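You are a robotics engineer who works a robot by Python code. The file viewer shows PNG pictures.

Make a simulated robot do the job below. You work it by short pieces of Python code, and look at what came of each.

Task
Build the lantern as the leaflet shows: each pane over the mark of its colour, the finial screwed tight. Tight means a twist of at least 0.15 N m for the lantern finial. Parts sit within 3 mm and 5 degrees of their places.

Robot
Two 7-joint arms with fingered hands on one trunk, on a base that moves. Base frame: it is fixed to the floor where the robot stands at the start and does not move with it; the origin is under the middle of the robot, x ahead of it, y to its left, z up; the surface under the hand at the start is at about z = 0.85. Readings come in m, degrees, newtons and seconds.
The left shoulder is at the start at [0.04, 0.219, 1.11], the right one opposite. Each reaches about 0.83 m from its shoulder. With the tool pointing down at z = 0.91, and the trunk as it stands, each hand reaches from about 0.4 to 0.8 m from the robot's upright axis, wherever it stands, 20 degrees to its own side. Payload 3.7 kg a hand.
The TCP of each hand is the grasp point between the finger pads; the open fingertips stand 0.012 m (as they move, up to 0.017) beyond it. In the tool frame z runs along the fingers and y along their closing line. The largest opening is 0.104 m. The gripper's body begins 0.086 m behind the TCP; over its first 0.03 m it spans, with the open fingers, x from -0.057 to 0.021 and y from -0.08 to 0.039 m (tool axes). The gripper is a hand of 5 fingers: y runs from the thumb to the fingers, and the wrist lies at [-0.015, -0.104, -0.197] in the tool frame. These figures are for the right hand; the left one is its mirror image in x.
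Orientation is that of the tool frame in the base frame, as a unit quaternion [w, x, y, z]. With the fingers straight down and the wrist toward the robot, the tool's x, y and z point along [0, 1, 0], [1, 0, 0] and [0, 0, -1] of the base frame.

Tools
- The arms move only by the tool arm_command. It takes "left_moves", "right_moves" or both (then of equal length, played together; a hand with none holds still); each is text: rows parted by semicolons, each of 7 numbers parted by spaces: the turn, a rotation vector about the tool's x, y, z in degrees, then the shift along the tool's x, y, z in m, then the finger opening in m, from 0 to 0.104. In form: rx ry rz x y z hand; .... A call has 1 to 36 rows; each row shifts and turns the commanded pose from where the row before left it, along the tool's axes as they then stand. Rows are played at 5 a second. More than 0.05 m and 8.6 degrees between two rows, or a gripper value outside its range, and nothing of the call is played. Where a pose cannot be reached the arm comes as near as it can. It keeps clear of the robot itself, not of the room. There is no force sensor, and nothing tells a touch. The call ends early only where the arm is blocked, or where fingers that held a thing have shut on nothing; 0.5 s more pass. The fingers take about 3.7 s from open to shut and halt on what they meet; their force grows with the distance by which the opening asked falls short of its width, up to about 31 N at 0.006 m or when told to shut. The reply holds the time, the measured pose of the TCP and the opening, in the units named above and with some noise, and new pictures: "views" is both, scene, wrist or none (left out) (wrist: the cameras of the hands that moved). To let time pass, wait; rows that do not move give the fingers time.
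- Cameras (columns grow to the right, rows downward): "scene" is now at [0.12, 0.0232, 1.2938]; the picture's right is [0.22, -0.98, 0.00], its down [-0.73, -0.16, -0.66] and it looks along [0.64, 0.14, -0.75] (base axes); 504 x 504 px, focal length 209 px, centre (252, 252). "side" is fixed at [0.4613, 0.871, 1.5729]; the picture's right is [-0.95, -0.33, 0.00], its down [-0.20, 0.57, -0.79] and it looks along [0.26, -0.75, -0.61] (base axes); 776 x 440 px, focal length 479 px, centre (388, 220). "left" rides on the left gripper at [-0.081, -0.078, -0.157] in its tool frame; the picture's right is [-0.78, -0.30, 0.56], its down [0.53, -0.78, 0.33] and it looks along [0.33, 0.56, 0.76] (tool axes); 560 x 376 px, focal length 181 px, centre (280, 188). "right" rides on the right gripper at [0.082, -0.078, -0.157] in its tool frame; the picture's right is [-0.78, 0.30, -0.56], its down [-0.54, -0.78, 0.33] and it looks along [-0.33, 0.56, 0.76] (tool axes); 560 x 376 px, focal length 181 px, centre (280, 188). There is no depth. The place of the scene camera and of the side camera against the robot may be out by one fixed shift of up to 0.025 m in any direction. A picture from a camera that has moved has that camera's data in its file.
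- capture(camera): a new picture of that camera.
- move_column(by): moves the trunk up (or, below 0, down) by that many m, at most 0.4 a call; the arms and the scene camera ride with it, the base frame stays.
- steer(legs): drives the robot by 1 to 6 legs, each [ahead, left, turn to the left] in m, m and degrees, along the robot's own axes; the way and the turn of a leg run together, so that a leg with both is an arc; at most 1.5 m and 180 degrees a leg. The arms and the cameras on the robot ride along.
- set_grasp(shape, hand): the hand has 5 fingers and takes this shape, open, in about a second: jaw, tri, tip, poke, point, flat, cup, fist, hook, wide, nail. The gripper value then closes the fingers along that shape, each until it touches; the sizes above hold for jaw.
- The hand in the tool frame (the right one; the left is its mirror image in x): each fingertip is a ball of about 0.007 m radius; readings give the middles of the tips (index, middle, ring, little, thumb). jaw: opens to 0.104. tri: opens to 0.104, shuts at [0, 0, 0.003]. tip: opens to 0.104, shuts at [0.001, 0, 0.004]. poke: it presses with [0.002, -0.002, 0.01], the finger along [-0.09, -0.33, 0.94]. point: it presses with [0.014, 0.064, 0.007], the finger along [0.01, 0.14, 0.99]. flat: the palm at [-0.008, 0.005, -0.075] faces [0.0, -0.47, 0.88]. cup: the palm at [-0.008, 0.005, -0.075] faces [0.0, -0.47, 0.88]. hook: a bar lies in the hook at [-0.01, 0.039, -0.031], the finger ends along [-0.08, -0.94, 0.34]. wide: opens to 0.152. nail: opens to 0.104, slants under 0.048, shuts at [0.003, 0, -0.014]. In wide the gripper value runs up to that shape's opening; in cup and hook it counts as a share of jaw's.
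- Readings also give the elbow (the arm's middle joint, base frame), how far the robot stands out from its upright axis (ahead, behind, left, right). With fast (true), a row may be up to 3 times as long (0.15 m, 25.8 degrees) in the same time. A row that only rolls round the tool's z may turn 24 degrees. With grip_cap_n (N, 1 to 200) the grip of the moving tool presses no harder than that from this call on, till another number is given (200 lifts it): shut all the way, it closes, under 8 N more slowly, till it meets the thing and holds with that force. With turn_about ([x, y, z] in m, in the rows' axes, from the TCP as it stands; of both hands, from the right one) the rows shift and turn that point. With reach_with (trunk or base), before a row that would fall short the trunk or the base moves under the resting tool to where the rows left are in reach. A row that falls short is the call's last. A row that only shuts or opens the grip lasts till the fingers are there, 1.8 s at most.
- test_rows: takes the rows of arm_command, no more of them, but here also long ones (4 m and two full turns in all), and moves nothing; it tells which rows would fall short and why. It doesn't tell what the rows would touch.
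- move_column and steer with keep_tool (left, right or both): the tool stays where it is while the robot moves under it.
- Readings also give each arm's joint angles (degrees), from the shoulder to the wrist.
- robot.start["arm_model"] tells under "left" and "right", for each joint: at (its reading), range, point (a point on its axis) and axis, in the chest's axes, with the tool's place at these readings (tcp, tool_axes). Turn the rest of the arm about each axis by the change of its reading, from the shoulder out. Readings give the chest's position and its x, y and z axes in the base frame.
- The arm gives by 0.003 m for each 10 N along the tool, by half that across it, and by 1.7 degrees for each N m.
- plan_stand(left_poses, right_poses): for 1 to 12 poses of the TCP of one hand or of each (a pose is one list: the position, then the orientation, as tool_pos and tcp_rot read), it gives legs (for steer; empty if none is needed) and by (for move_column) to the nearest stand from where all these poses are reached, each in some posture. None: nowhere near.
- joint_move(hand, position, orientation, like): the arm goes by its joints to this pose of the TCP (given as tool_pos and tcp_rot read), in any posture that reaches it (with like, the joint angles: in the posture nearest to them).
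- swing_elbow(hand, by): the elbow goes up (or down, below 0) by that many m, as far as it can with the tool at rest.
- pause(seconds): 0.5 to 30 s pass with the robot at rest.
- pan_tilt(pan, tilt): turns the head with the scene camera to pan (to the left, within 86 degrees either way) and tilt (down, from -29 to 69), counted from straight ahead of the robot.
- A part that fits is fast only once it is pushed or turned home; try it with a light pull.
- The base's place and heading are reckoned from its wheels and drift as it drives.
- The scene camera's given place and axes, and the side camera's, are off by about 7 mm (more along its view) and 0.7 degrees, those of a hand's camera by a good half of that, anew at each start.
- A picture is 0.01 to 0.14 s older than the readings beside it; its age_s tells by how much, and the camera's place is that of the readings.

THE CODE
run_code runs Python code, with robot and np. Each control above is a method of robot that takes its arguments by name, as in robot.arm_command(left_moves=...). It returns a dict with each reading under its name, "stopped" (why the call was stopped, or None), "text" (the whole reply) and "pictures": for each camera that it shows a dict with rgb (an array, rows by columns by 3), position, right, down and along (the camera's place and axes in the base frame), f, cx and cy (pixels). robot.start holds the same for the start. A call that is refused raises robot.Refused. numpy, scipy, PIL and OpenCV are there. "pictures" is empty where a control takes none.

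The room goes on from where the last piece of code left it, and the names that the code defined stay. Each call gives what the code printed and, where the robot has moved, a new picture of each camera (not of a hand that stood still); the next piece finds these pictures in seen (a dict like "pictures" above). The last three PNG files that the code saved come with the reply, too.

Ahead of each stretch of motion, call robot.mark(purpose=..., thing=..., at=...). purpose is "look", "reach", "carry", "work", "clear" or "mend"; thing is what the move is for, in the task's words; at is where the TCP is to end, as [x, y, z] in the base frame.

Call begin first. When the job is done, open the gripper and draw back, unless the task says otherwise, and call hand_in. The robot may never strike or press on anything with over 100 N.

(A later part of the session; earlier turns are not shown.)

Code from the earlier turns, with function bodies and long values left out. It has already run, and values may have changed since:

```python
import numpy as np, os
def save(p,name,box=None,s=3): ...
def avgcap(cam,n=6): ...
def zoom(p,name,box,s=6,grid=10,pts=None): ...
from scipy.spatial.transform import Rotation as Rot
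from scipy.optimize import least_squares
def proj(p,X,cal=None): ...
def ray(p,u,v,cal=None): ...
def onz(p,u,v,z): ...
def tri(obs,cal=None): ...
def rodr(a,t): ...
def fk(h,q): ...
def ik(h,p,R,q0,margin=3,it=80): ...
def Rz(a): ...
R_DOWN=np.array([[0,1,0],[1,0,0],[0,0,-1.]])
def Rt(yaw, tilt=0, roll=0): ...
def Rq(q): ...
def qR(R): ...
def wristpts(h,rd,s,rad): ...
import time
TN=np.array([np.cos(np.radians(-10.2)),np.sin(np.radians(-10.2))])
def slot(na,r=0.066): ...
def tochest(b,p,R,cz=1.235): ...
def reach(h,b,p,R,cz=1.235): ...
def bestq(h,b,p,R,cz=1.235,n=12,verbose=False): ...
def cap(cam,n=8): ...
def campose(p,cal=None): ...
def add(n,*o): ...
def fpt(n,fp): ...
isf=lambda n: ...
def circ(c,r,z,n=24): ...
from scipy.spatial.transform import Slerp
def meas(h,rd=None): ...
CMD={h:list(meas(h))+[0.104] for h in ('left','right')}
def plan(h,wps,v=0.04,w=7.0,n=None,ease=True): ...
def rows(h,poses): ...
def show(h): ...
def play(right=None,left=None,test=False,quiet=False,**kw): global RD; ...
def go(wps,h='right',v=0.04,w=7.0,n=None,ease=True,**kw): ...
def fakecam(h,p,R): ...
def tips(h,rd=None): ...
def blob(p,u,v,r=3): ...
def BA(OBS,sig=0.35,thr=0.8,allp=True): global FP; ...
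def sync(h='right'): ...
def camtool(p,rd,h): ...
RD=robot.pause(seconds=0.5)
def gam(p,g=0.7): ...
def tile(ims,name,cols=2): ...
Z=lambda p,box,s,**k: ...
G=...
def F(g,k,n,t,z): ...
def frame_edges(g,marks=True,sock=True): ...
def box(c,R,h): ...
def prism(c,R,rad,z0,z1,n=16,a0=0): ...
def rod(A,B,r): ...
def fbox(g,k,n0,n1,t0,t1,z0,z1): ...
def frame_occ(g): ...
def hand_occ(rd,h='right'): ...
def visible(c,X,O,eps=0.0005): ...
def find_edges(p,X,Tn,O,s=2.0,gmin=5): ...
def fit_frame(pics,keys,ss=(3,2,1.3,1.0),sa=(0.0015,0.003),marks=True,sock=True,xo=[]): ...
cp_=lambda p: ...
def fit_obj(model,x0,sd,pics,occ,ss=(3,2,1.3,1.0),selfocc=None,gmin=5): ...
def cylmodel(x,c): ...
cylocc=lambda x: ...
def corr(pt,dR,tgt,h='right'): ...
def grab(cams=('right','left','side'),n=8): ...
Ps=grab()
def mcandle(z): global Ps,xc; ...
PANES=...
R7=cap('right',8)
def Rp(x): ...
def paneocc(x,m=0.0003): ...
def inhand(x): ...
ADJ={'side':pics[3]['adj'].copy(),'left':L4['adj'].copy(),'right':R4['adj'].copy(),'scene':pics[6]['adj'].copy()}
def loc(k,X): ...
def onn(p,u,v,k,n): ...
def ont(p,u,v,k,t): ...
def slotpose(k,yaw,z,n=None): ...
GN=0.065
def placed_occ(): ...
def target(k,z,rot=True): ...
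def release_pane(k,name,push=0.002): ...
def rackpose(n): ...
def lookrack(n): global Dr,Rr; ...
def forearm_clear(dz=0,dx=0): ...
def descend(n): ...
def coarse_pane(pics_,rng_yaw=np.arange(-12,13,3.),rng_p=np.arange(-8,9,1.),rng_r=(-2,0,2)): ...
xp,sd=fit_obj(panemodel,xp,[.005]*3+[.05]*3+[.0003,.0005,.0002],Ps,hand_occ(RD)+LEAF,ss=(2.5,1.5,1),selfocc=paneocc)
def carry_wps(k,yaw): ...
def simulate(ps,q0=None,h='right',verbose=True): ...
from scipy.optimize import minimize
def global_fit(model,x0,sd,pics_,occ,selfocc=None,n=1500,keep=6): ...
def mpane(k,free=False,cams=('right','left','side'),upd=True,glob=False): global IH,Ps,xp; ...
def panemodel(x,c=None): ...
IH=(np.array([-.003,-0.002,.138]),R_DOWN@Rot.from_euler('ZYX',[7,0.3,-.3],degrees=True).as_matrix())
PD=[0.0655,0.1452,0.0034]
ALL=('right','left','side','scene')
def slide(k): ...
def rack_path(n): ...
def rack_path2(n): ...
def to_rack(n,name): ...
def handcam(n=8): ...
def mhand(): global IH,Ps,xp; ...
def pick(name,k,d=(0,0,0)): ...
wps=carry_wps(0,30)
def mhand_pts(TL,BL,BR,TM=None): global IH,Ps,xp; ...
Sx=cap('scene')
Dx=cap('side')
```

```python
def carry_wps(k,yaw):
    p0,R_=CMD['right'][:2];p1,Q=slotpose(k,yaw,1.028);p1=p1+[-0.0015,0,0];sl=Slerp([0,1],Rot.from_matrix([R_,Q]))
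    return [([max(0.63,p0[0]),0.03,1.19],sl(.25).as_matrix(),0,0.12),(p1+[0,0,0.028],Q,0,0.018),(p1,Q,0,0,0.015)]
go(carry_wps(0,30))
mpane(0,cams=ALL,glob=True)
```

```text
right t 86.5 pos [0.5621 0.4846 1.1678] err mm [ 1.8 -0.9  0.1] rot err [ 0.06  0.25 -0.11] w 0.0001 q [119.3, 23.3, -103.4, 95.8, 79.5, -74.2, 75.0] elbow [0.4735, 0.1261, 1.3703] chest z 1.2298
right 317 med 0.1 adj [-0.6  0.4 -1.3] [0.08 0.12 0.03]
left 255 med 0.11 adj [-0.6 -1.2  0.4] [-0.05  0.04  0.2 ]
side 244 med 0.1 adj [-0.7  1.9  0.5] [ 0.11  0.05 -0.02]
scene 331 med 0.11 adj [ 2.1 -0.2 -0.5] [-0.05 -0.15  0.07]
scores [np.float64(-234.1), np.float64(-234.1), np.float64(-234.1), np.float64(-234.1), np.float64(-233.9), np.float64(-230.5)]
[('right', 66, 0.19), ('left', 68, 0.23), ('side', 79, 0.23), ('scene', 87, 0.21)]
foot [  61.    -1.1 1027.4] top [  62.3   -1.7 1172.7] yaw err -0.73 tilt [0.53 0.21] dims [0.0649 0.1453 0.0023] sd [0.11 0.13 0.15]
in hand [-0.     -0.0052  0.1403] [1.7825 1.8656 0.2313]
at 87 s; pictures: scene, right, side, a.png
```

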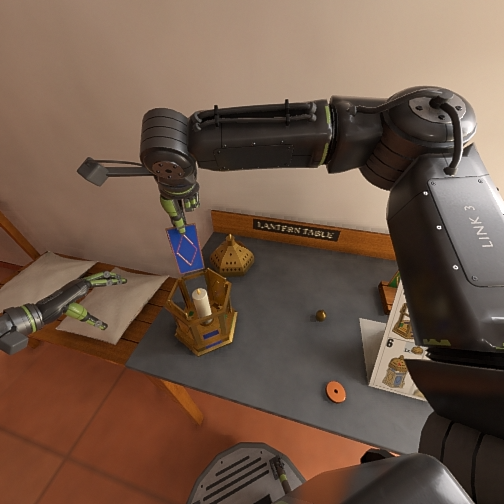

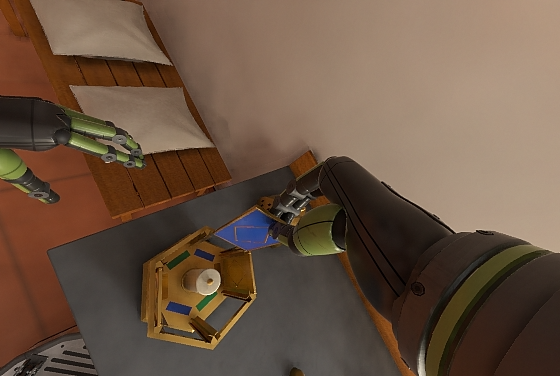

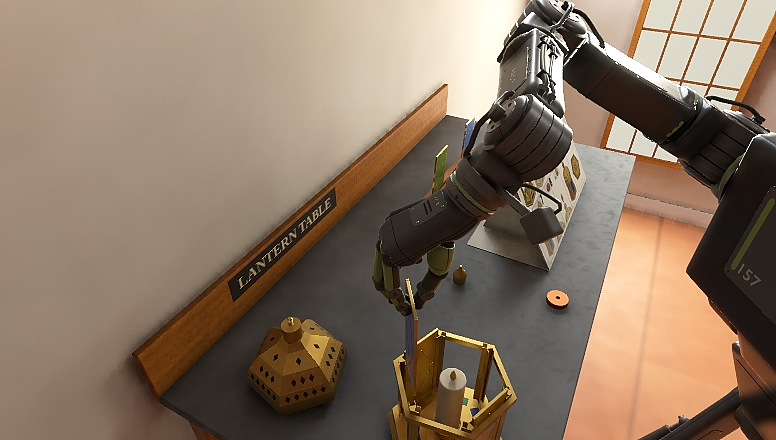

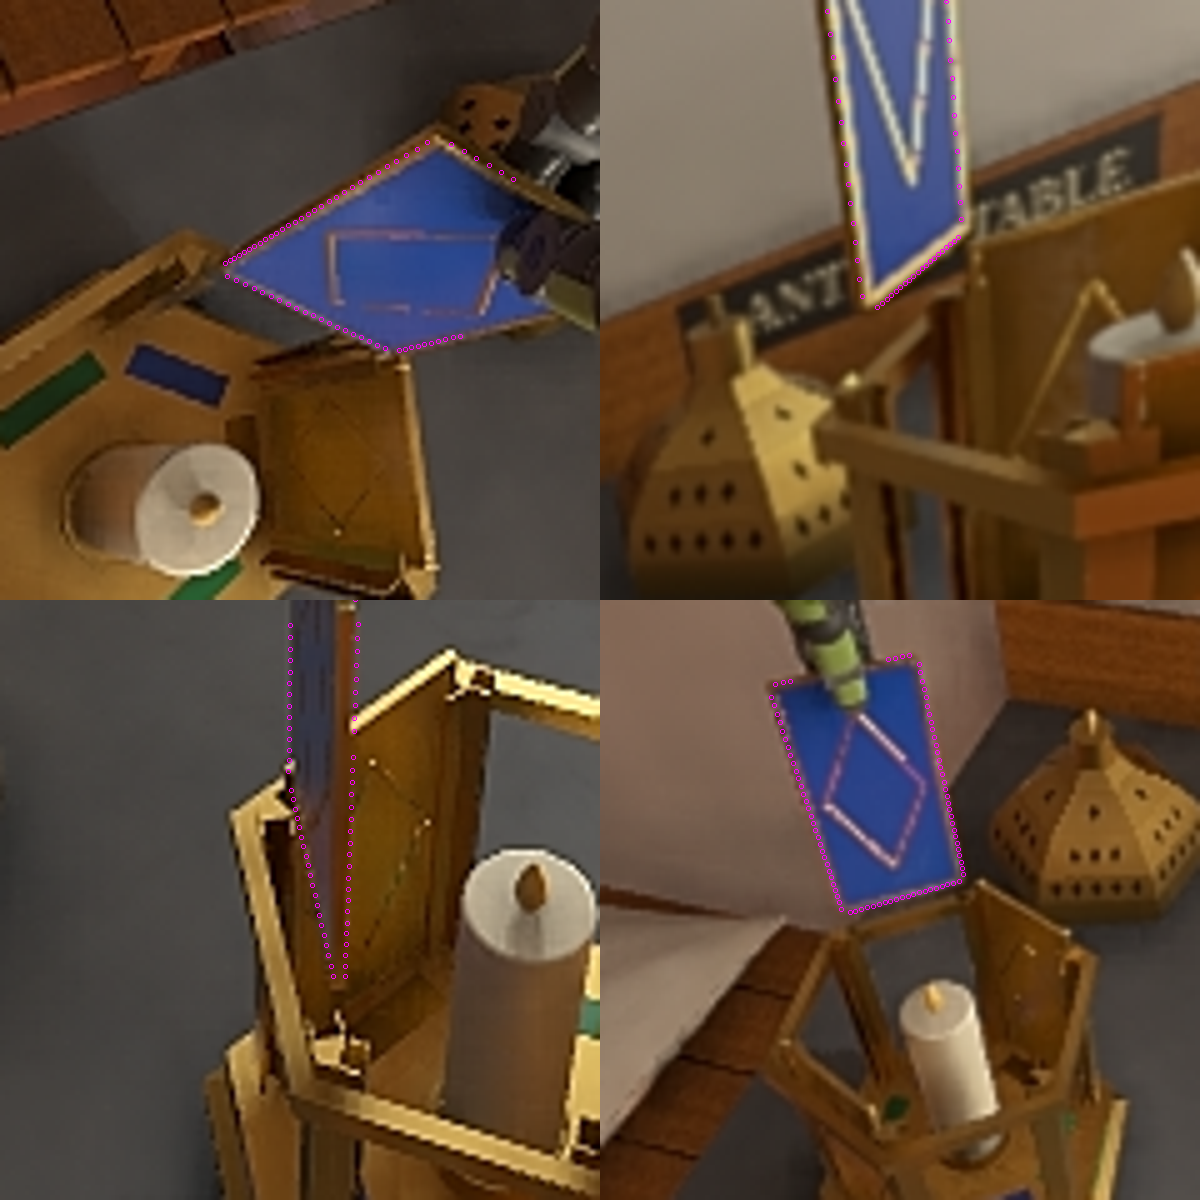

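```python
BW=0.0027
def panefull(x,c):
    W,L,T=x[6:9];b=x[9] if len(x)>9 else BW;R=Rp(x);X=[];Tn=[]
    sf=np.sign((R.T@(c-x[:3]))[0])
    for n,ins in[(-T/2,0),(T/2,0),(sf*T/2,b)]:
        for s in(-1,1):
            z=np.linspace(.04,.96,24)*L;X.append(np.stack([0*z+n,0*z+s*(W/2-ins),z],1));Tn.append(np.tile([0,0,1.],(24,1)))
        for z in(ins,L-ins):
            t=np.linspace(-.42,.42,16)*W;X.append(np.stack([0*t+n,t,0*t+z],1));Tn.append(np.tile([0,1.,0],(16,1)))
    return np.vstack(X)@R.T+x[:3],np.vstack(Tn)@R.T
O=hand_occ(RD)+frame_occ(G)+placed_occ()
x0=np.r_[xp[:6],PD,BW]
x0=global_fit(panefull,x0,[.001]*3+[.015,.007,.007],Ps,O,paneocc,n=300,keep=6)
xq,sd=fit_obj(panefull,x0,[.005]*3+[.05]*3+[.0002,.0002,.00005,.001],Ps,O,ss=(1.3,1,.8),selfocc=paneocc)
print(loc(0,xq[:3])*1e3,np.degrees(xq[3:6]),np.degrees(G['a'])+30,xq[6:])
def panetile(k):
    ims=[]
    for p in Ps:
        u,v=proj(p,F(G,k,GN,0,1.02))[0].astype(int);u=min(u,p['rgb'].shape[1]-50);v=min(v,p['rgb'].shape[0]-50);ims.append(Z(p,(u-50,v-50,u+50,v+50),6,pts=p['oe'],grid=0))
    tile(ims,'a.png')
panetile(0)
```

```text
scores [np.float64(-441.6), np.float64(-441.6), np.float64(-441.6), np.float64(-441.4), np.float64(-440.0), np.float64(-439.9)]
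[('right', 127, 0.16), ('left', 99, 0.21), ('side', 150, 0.24), ('scene', 140, 0.27)]
[  60.6894   -2.0138 1027.6909] [26.3035  0.8848  0.2524] 28.662004880043305 [0.0648 0.1451 0.0035 0.0006]
at 87 s; pictures: a.png
```

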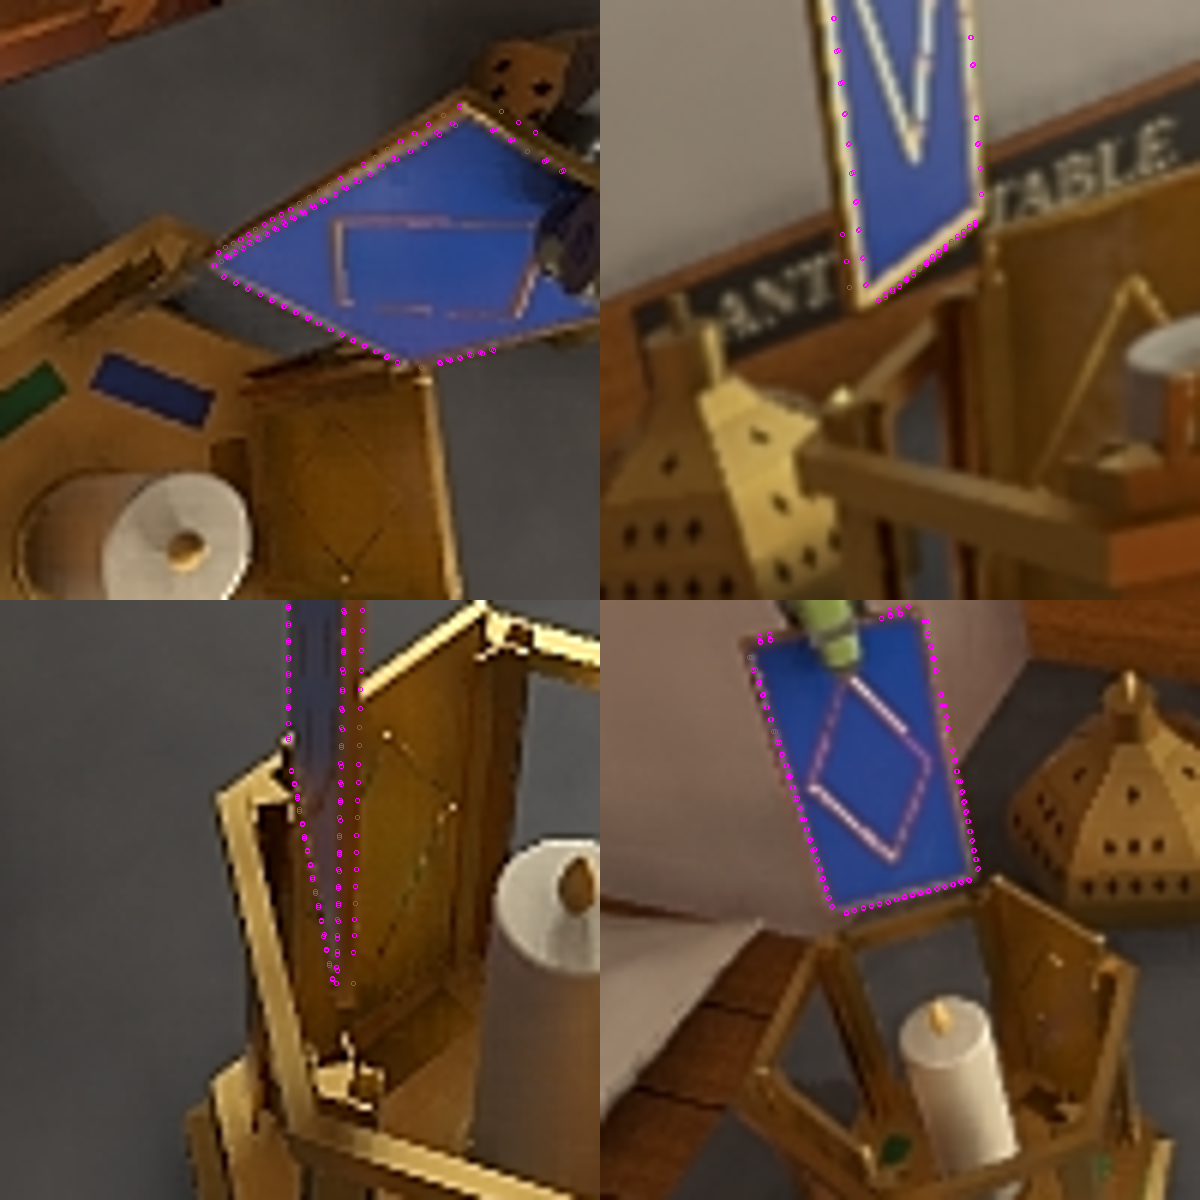

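```python
from scipy.special import ndtr
PSF={'right':0.45,'left':0.75,'side':0.4,'scene':0.45}
def pane_chunks(x,c):
    W,L,T,b=x[6:10];R=Rp(x);cl=R.T@(c-x[:3]);sf=np.sign(cl[0]);S=[];bk=[]
    for s in(-1,1):
        for a in range(8):
            z0,z1=L*(.04+.115*a),L*(.04+.115*(a+1))
            S.append([[[n,s*(W/2-i),z0],[n,s*(W/2-i),z1]] for n,i in[(-sf*T/2,0),(sf*T/2,0),(sf*T/2,b)]]);bk.append(cl[1]*s>W/2)
    for top in(0,1):
        for a in range(4):
            t0,t1=W*(-.42+.21*a),W*(-.42+.21*(a+1))
            S.append([[[n,t0,L-i if top else i],[n,t1,L-i if top else i]] for n,i in[(-sf*T/2,0),(sf*T/2,0),(sf*T/2,b)]]);bk.append(cl[2]>L if top else cl[2]<0)
    return np.array(S)@R.T+x[:3],np.array(bk)
def band_fit(x0,sd,pics_,occ,starts=12,rounds=2):
    x0=np.array(x0,float);sd=np.array(sd);m=len(sd);xb=x0.copy();rng=np.random.default_rng(0)
    for rd_ in range(rounds):
        data=[]
        for p in pics_:
            c,R=campose(p);S,bk=pane_chunks(xb,c);vis=visible(c,S.reshape(-1,3),occ).reshape(len(S),-1).all(1);uv=proj(p,S.reshape(-1,3)).reshape(len(S),3,2,2)
            H,Wd=p['rgb'].shape[:2];I=[];PXs=[]
            for i in np.where(vis)[0]:
                q=uv[i].reshape(-1,2);A,B=uv[i,1];ln=np.linalg.norm(B-A)
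                if q.min()<5 or q[:,0].max()>Wd-6 or q[:,1].max()>H-6 or ln<2: continue
                t=(B-A)/ln;n=np.array([-t[1],t[0]]);d=(q[(0 if bk[i] else 2):]-A)@n
                yy,xx=np.mgrid[int(q[:,1].min())-4:int(q[:,1].max())+5,int(q[:,0].min())-4:int(q[:,0].max())+5];P=np.stack([xx.ravel(),yy.ravel()],1)+.5
                a=(P-A)@t;e=(P-A)@n;k=(a>=0)&(a<ln)&(e>d.min()-3)&(e<d.max()+3);I.append(i);PXs.append(P[k])
            if not I: p['oe']=np.zeros((0,2));continue
            N=max(len(P) for P in PXs);PP=np.zeros((len(I),N,2));M=np.zeros((len(I),N));C=np.zeros((len(I),N,3))
            for j,P in enumerate(PXs): PP[j,:len(P)]=P;M[j,:len(P)]=1;C[j,:len(P)]=p['rgb'][P[:,1].astype(int),P[:,0].astype(int)]
            data.append((p,c,R,np.array(I),PP,M,C,bk[I]))
        def cost(d):
            x=x0.copy();x[:m]+=d*sd;tot=0
            for p,c,R,I,PP,M,C,bk in data:
                Y=(pane_chunks(x,c)[0][I]-c)@R;uv=Y[...,:2]/Y[...,2:]*p['f']+[p['cx'],p['cy']]
                t=uv[:,:,1]-uv[:,:,0];t/=np.linalg.norm(t,axis=2,keepdims=True);n=np.stack([-t[...,1],t[...,0]],2)
                B=ndtr((PP@n.transpose(0,2,1)-(uv[:,:,0]*n).sum(2)[:,None])/PSF[p['cam']]);B[:,:,0]*=bk[:,None]
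                B=np.concatenate([np.ones_like(B[...,:1]),B],2)*M[...,None];Bt=B.transpose(0,2,1);BC=Bt@C
                co=np.linalg.solve(Bt@B+np.diag([0,.03,.03,.03]),BC);rss=(C*C).sum((1,2))-(co*BC).sum((1,2));n_=M.sum(1)
                tot+=(np.sqrt(n_)*np.log(rss/n_+30)).sum()
            return tot+.5*(d**2).sum()
        d0=(xb-x0)[:m]/sd;out=[]
        for s in range(starts if rd_==0 else 1):
            dd=d0.copy()
            if s: dd[:6]+=rng.normal(size=6)*.35
            o=minimize(cost,dd,method='BFGS',options=dict(eps=1e-3,maxiter=25,gtol=.05));out.append((o.fun,o.x))
        out.sort(key=lambda o:o[0])
        if rd_==0: print('band',[round(float(o[0]-out[0][0]),1) for o in out])
        xb=x0.copy();xb[:m]+=out[0][1]*sd
    for p,c,R,I,PP,M,C,bk in data:
        S=pane_chunks(xb,c)[0][I];p['oe']=proj(p,np.where(bk[:,None,None],S[:,0],S[:,1]).reshape(-1,3))
    return xb
t0=time.time()
xq=band_fit(np.r_[xp[:6],PD,0.0025],[.002]*3+[.03,.015,.015,.0005,.0005,.0003,.0007],Ps,O,starts=8)
print(loc(0,xq[:3])*1e3,np.degrees(xq[3:6]),np.degrees(G['a'])+30,xq[6:],time.time()-t0)
panetile(0)
```

```text
band [0.0, 0.0, 0.0, 0.0, 153.0, 153.1, 153.3, 154.1]
[  60.9036   -0.3331 1028.3912] [25.5425  0.8001  0.1961] 28.662004880043305 [0.0657 0.1456 0.0033 0.0033] 5.180662155151367
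at 87 s; pictures: a.png
```

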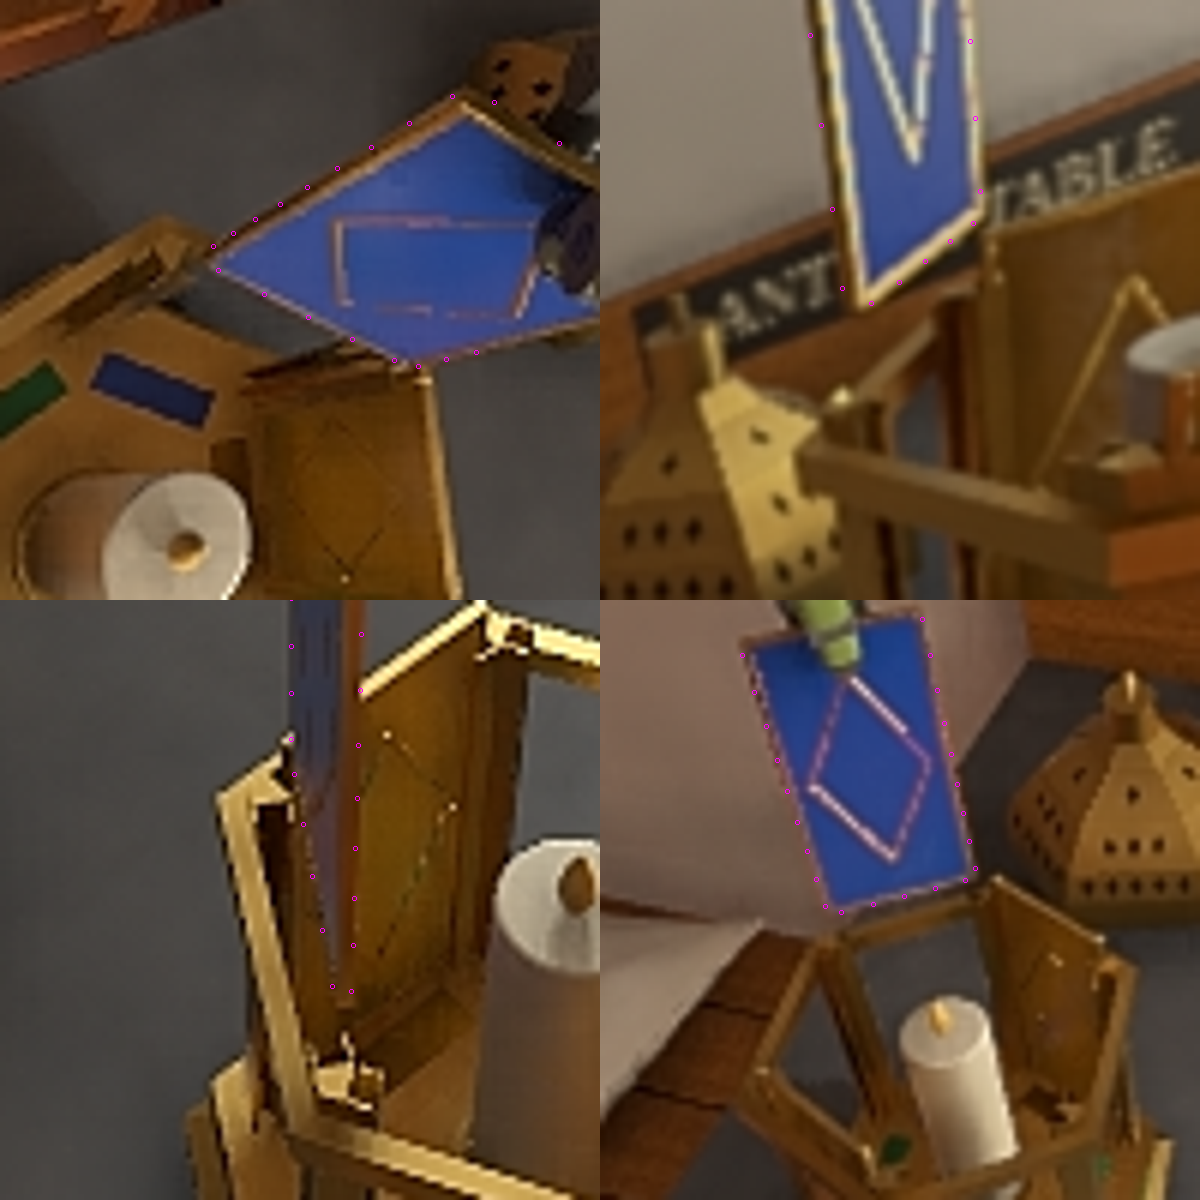

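```python
PD=[0.0656,0.1454,0.0033];BW=0.0032
def mpane(k,free=False,cams=ALL,upd=True,glob=False,starts=8):
    global Ps,xp,IH
    t,Q=meas('right');x0=np.r_[t+Q@IH[0],Rot.from_matrix(Q@IH[1]).as_euler('ZYX'),PD]
    Ps=grab(cams)
    fit_frame(Ps,['x','y','a'] if free else [],ss=(3,2,1.3,1),xo=placed_occ()+paneocc(x0,.003),sock=False)
    O=hand_occ(RD)+frame_occ(G)+placed_occ()
    if glob: x0=global_fit(panemodel,x0,[.0025]*3+[.03,.015,.015],Ps,O,paneocc,n=800,keep=3)
    xp=band_fit(np.r_[x0,BW],[.002]*3+[.03,.015,.015],Ps,O,starts=starts)[:9]
    R=Rp(xp);a=np.degrees(G['a'])+(k+.5)*60
    print('foot',np.round(loc(k,xp[:3])*1e3,1),'top',np.round(loc(k,xp[:3]+R@[0,0,xp[7]])*1e3,1),'yaw err',round((np.degrees(xp[3])-a+90)%180-90,2),'tilt',np.degrees(xp[4:6]).round(2))
    ih=inhand(xp);print('in hand',ih[0],Rot.from_matrix(R_DOWN@ih[1]).as_euler('ZYX',degrees=True))
    if upd: IH=ih
    panetile(k)
xp=xq[:9];IH=inhand(xp)
sync()
go([(*target(0,1.013),0)],v=0.006,w=2)
mpane(0)
```

```text
right t 87.8 pos [0.5629 0.4863 1.1532] err mm [-0.7 -0.2  0.8] rot err [ 0.02  0.24 -0.46] w 0.0001 q [117.6, 24.1, -103.9, 97.5, 76.9, -71.7, 74.4] elbow [0.4796, 0.1228, 1.3646] chest z 1.2298
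right 310 med 0.11 adj [ 0.5  2.1 -1.3] [ 0.11 -0.03 -0.05]
left 246 med 0.11 adj [-0.5 -1.4  0.5] [-0.05  0.05  0.21]
side 243 med 0.1 adj [-0.7  2.1  0.6] [ 0.11  0.06 -0.02]
scene 313 med 0.19 adj [ 2.   0.1 -0.9] [-0.   -0.13  0.07]
band [0.0, 0.0, 0.0, 0.0, 0.0, 0.0, 0.0, 0.0]
foot [  64.3    1.  1013.6] top [  64.6    0.3 1159. ] yaw err -0.38 tilt [0.11 0.29]
in hand [ 0.0016 -0.0052  0.1395] [-0.6335  2.2301  0.4756]
at 88 s; pictures: scene, right, side, a.png
```

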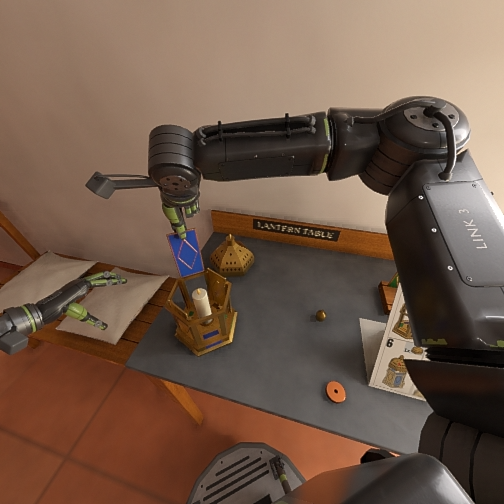

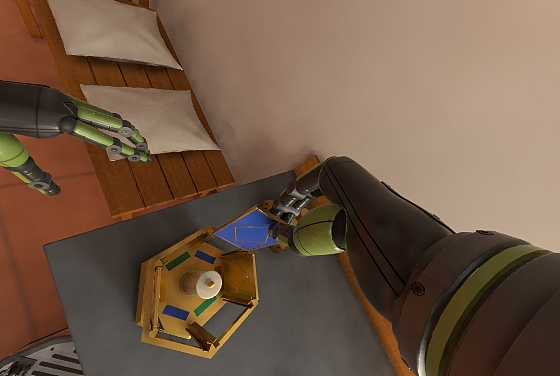

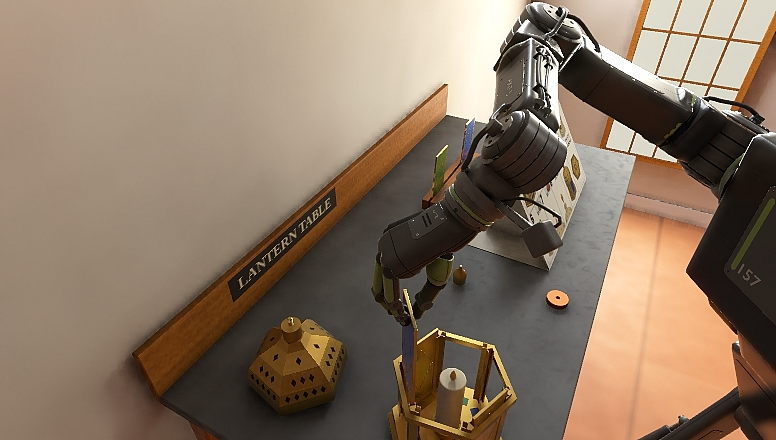

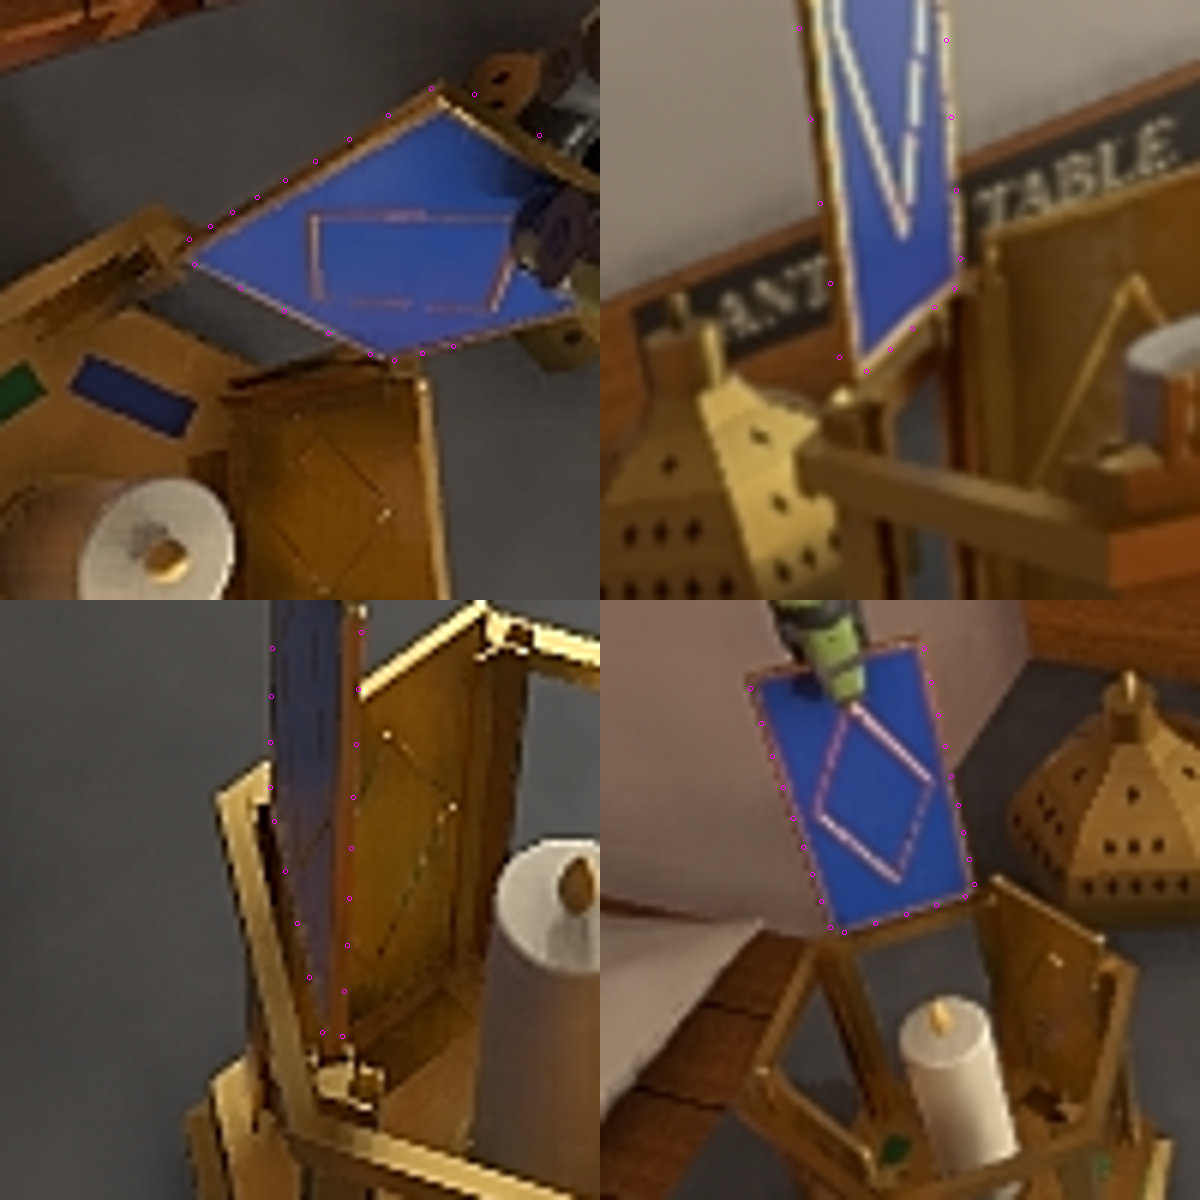

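```python
def feed(k):
    go([(*target(k,1.0112,False),0,0.001),(*target(k,0.998,False),0)],v=0.005)
    mpane(k,starts=4)
    f=loc(k,xp[:3]);ok=f[2]<0.9998 and abs(f[0]-GN)<0.0013 and abs(f[1])<0.0013 and np.degrees(abs(xp[4:6])).max()<1
    print('entered',ok);return ok
def slide(k):
    wps=[(*target(k,0.97),0,0,0.012),(*target(k,0.888),0,0,0.014),(*target(k,0.8768),0,0,0.005)]
    go(wps)
    mpane(k,upd=False,starts=4)
    zoom(Ps[1],'b.png',(340,40,560,270),4,pts=Ps[1]['oe'])
if feed(0): slide(0)
```

```text
right t 89.0 pos [0.5619 0.4854 1.1369] err mm [-2.7 -0.5  0.1] rot err [ 0.02  0.24 -0.46] w 0.0001 q [116.1, 24.5, -104.7, 98.6, 74.8, -70.9, 75.9] elbow [0.4818, 0.1221, 1.3569] chest z 1.2298
right 310 med 0.11 adj [ 0.2  0.3 -0.1] [0.09 0.08 0.  ]
left 235 med 0.17 adj [-0.6 -1.4  0.5] [-0.04  0.06  0.23]
side 242 med 0.1 adj [-0.8  2.   0.5] [ 0.11  0.06 -0.02]
scene 306 med 0.11 adj [ 2.1  0.  -0.5] [-0.01 -0.14  0.05]
band [0.0, 0.0, 0.0, 0.0]
foot [ 64.8  -0.4 998.3] top [  64.5   -1.5 1143.7] yaw err -1.23 tilt [-0.12  0.44]
in hand [ 0.0006 -0.0034  0.1385] [-1.4819  2.01    0.5964]
entered True
right t 91.9 pos [0.5642 0.487  1.017 ] err mm [-0.2 -0.4  1.7] rot err [ 0.2  -0.06 -0.26] w 0.0001 q [105.2, 23.4, -112.5, 101.4, 59.2, -63.3, 85.8] elbow [0.5022, 0.1383, 1.3016] chest z 1.229
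right 213 med 0.11 adj [ 0.   0.8 -1.6] [ 0.09  0.01 -0.02]
left 225 med 0.2 adj [-0.5 -1.3  0.6] [-0.05  0.04  0.2 ]
side 191 med 0.1 adj [-1.3  1.6  0.1] [0.1  0.1  0.01]
scene 277 med 0.11 adj [ 2.1 -0.1 -0.8] [ 0.01 -0.17 -0.02]
band [0.0, 0.0, 0.0, 0.0]
foot [ 65.5  -1.  877.7] top [  65.5   -1.1 1023.1] yaw err 0.19 tilt [-0.02  0.06]
in hand [ 0.0007 -0.0061  0.1391] [-1.4904  2.3392  0.6317]
at 92 s; pictures: scene, right, side, a.png, b.png
```

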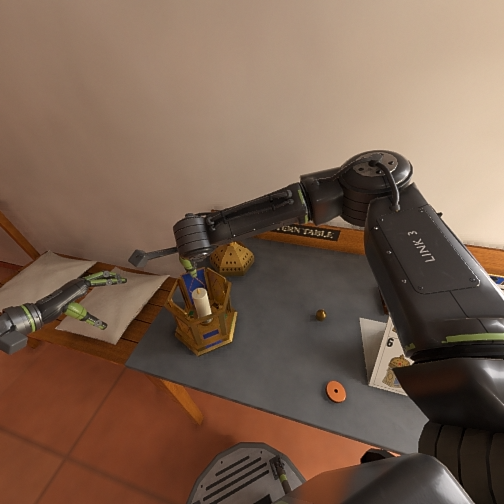

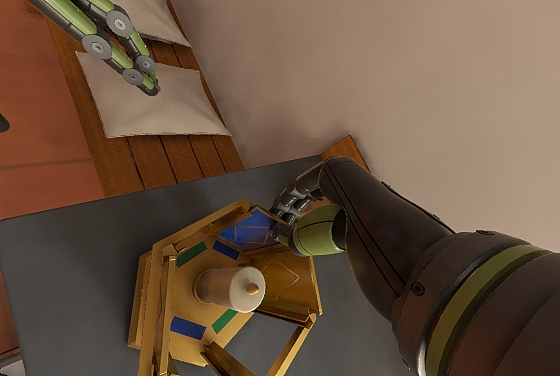

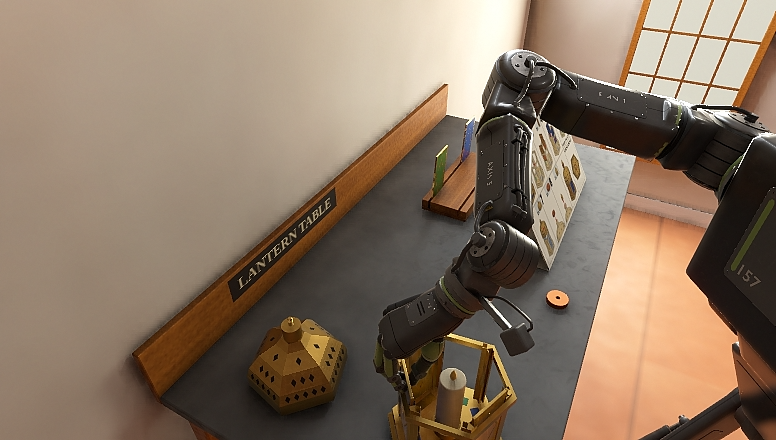

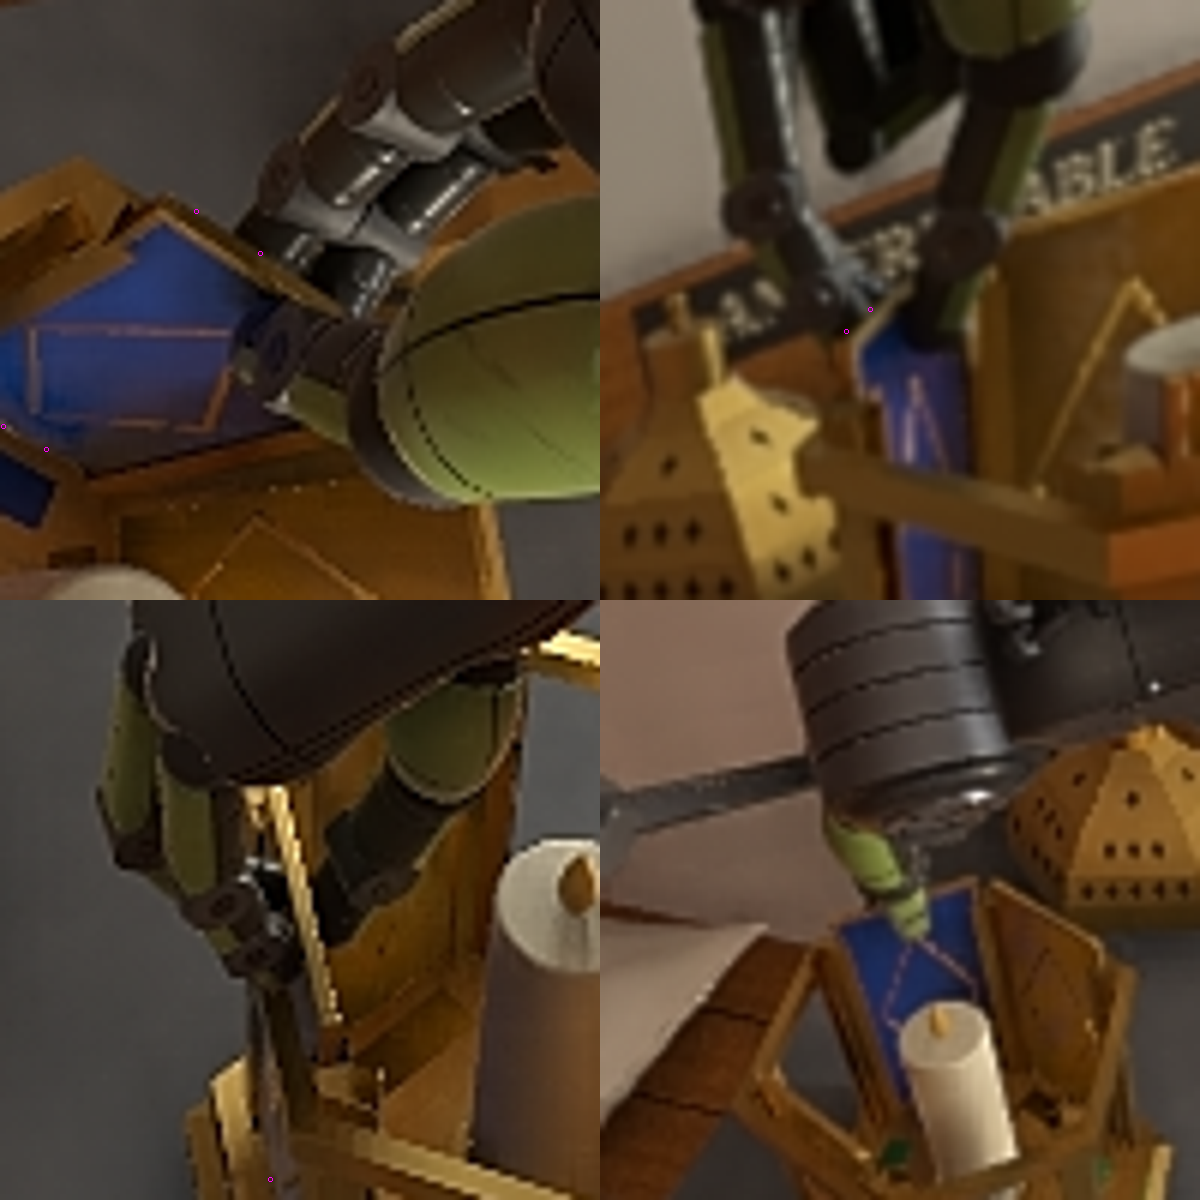

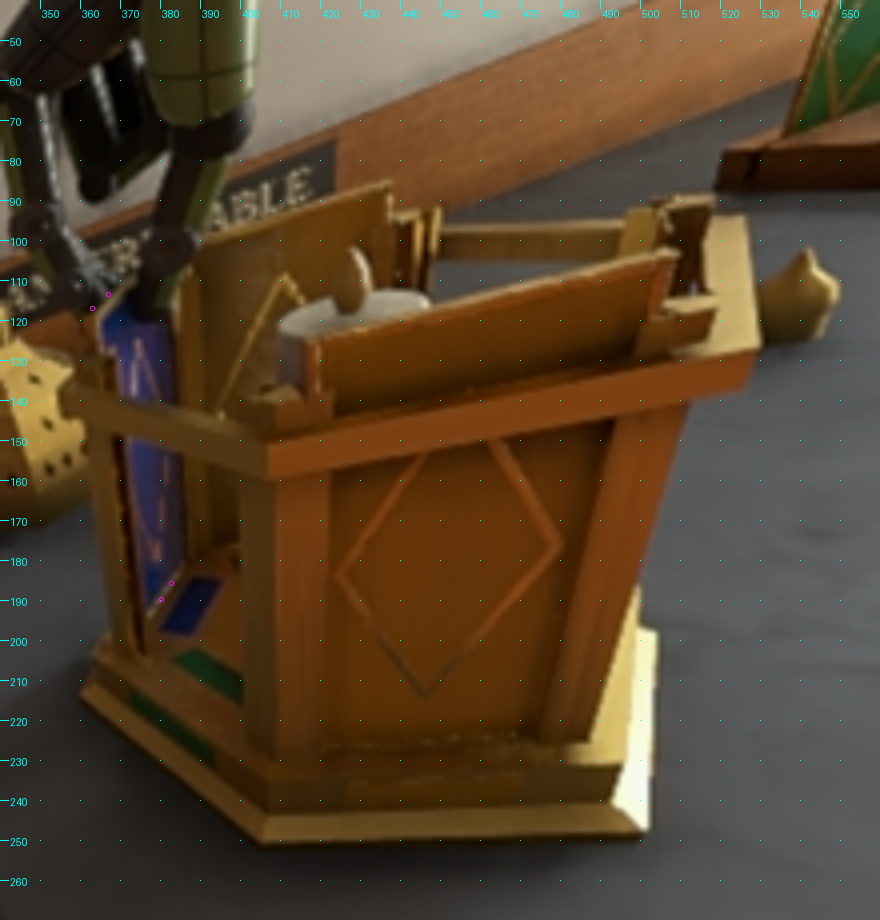

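```python
A=onz(R7,257.5,255.8,1.003);B=onz(R7,285,269,1.003);print('b2',(A+B)/2,PANES['b2'])
release_pane(0,'blue pane',push=0)
sync()
ps=rack_path('b2');simulate(ps+[(*rackpose('b2'),0)],verbose=False)
robot.mark(purpose="reach",thing='blue pane',at=[float(v) for v in rackpose('b2')[0]])
play(ps)
print(forearm_clear(),forearm_clear(-0.045,-0.005))
lookrack('b2')
```

```text
b2 [ 0.6366 -0.3507  1.003 ] (0.6372, -0.3485)
min elbow/forearm distance [0.1904 0.0736] end q [ 139.  108. -115.   50.   79.  -63.  -22.] elbow [ 0.287 -0.188  1.163]
right t 99.8 pos [ 0.6415 -0.3498  1.039 ] err mm [-1.3  0.7 -2.5] rot err [ 0.16 -0.01  0.03] w 0.0309 q [136.5, 105.3, -107.7, 51.0, 75.8, -68.5, -20.1] elbow [0.2911, -0.1898, 1.1769] chest z 1.2308
0.10575251825518675 0.06890889436029528
(array([ 0.0821, -0.0782, -0.1575]), array([-38.5232,  38.5951, 143.7564]))
at 100 s; pictures: scene, right, side, a.png, b.png
```

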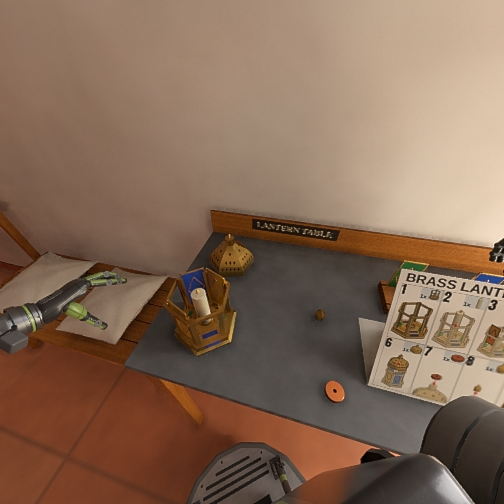

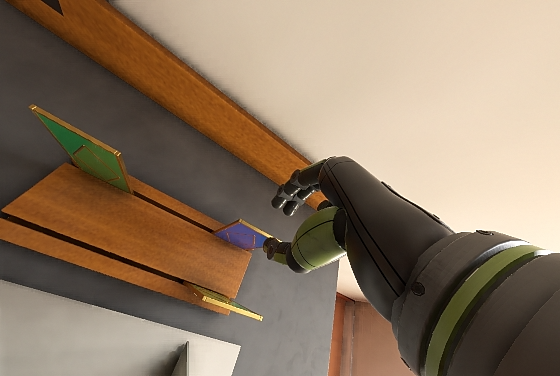

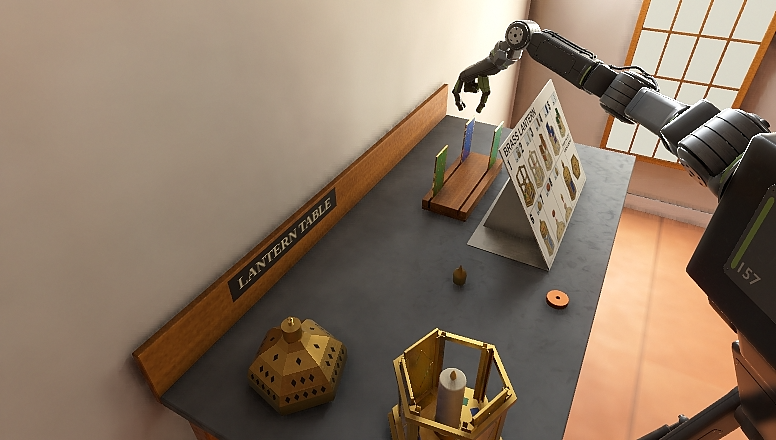

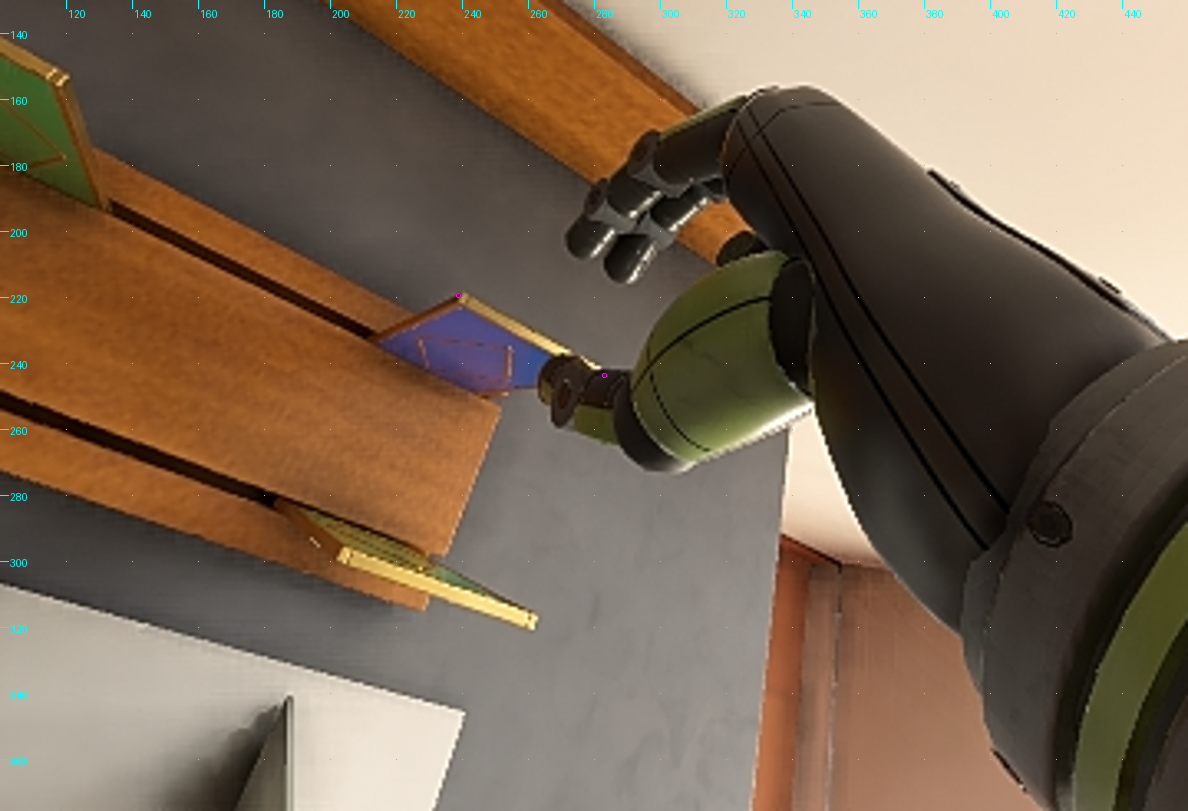

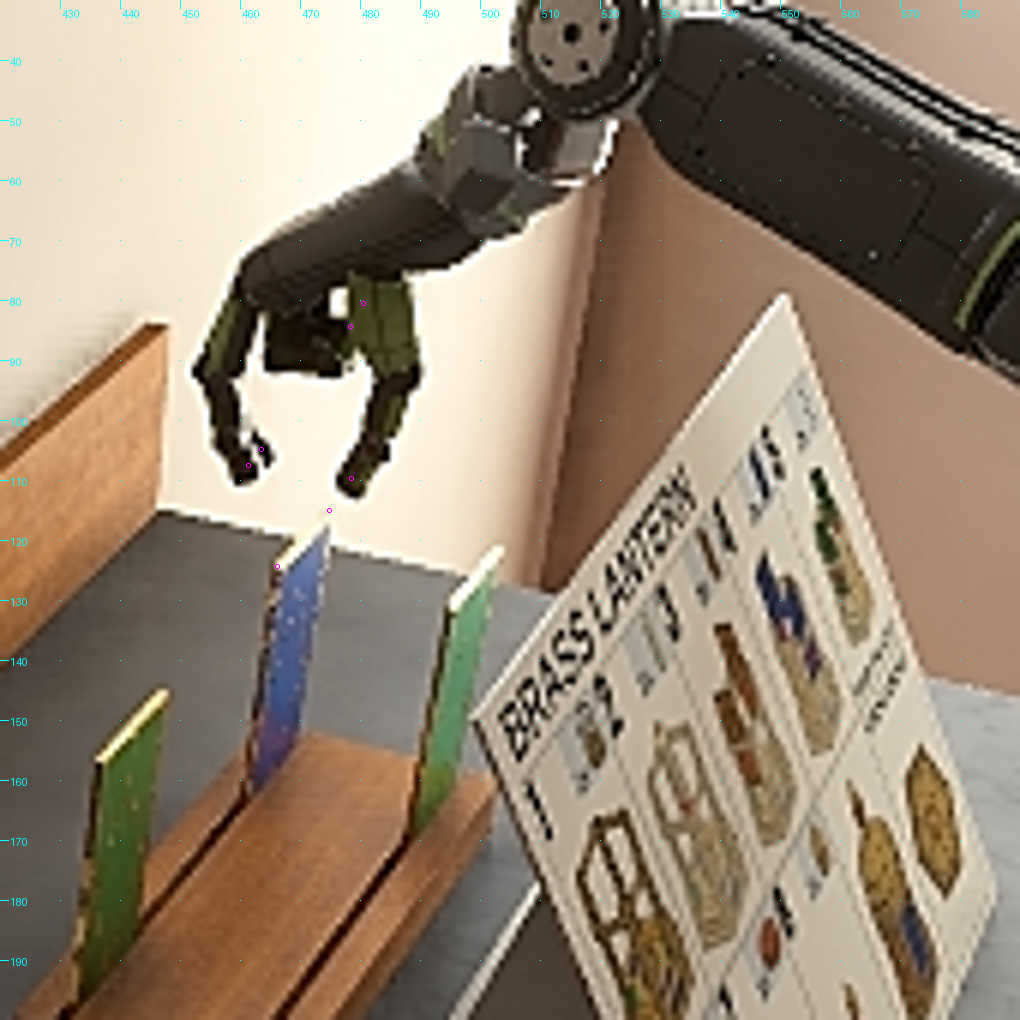

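```python
def mhand():
    global IH,xp,Ps
    Ps=[handcam()];t,Q=meas('right')
    def tox(y):
        R=Q@R_DOWN@Rot.from_euler('ZYX',y[3:6]).as_matrix()
        return np.r_[t+Q@y[:3]-R@[0,0,.138],Rot.from_matrix(R).as_euler('ZYX'),PD]
    mod=lambda y,c:panemodel(tox(y),c);y0=np.array([-.0005,-.0005,0.0005,.07,.025,0]);sd=[.002,.0015,.0012,.06,.025,.008]
    y=global_fit(mod,y0,sd,Ps,hand_occ(RD),n=600,keep=4)
    xp=band_fit(np.r_[tox(y),BW],[.002,.002,.001,.05,.02,.006],Ps,hand_occ(RD),starts=16)[:9]
    IH=inhand(xp);print('foot',xp[:3],'in hand',IH[0],Rot.from_matrix(R_DOWN@IH[1]).as_euler('ZYX',degrees=True))
    zoom(Ps[0],'a.png',(200,170,330,290),5,pts=Ps[0]['oe'],grid=0)
def pick(name,k):
    p0,R_=CMD['right'][:2]
    play([(p0,R_,0.0)],grip_cap_n=12);print(RD['right_fingertips']);assert RD['right_width']<0.005
    robot.mark(purpose="carry",thing=name,at=[float(v) for v in F(G,k,GN,0,1.016)])
    up=np.r_[TN*0.03,1]
    go([(p0+up*0.03,R_,0,0,0.012),(p0+up*0.175,R_,0,0,0.035)]);print(RD['right_fingertips'])
    mhand()
descend('b2');print(forearm_clear())
assert np.abs(meas('right')[0]-rackpose('b2')[0]).max()<0.003
pick('blue pane',3)
sync();wps=carry_wps(3,30)
simulate(plan('right',wps),verbose=False)
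go(wps+[(*slotpose(3,30,0.876),0)],test=True)
```

```text
right t 101.1 pos [ 0.6373 -0.3519  0.9957] err mm [ 0.5 -1.4 -0.8] rot err [ 0.32 -0.03 -0.04] w 0.0299 q [136.9, 108.0, -114.8, 51.1, 79.6, -62.3, -21.1] elbow [0.2839, -0.191, 1.1687] chest z 1.2307
0.07412064399516914
right t 103.0 pos [ 0.6375 -0.3517  0.996 ] err mm [ 0.7 -1.2 -0.5] rot err [ 0.31 -0.19 -0.04] w 0.0004 q [136.9, 108.0, -114.7, 51.2, 79.5, -62.3, -21.0] elbow [0.2839, -0.191, 1.1687] chest z 1.2307
[[0.0084, 0.0044, 0.0033], [-0.0088, 0.0042, 0.0029], [-0.0253, -0.0068, -0.0597], [-0.0363, -0.0071, -0.0666], [0.0004, -0.0098, 0.0026]]
right t 105.2 pos [ 0.6429 -0.3524  1.1706] err mm [ 0.9 -1.  -0.9] rot err [0.28 0.38 0.03] w 0.0001 q [134.0, 91.4, -82.1, 39.1, 61.3, -85.8, -24.3] elbow [0.3356, -0.1736, 1.2426] chest z 1.2308
[[0.0081, 0.0028, 0.0047], [-0.0094, 0.0048, 0.0041], [-0.0256, -0.006, -0.0646], [-0.0368, -0.0056, -0.0698], [0.0003, -0.0095, 0.002]]
scores [np.float64(-54.3), np.float64(-53.1), np.float64(-53.1), np.float64(-52.6)]
band [0.0, 0.0, 0.0, 0.0, 0.0, 0.0, 0.0, 21.2, 21.2, 21.2, 21.2, 32.2, 32.2, 32.2, 32.2, 32.2]
foot [ 0.6303 -0.3507  1.0322] in hand [-0.001  -0.0116  0.1385] [4.1952 4.2011 0.1243]
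min elbow/forearm distance [0.1944 0.1822] end q [121.  28. -95. 123.  77. -88.  97.] elbow [0.473 0.097 1.378]
28 every row is in reach
right fingertips at the last pose, as now bent (base frame): [[0.451, 0.435, 1.014], [0.459, 0.42, 1.014], [0.453, 0.399, 1.082], [0.457, 0.388, 1.087], [0.442, 0.422, 1.015]]
at 105 s; pictures: scene, right, side, a.png
```

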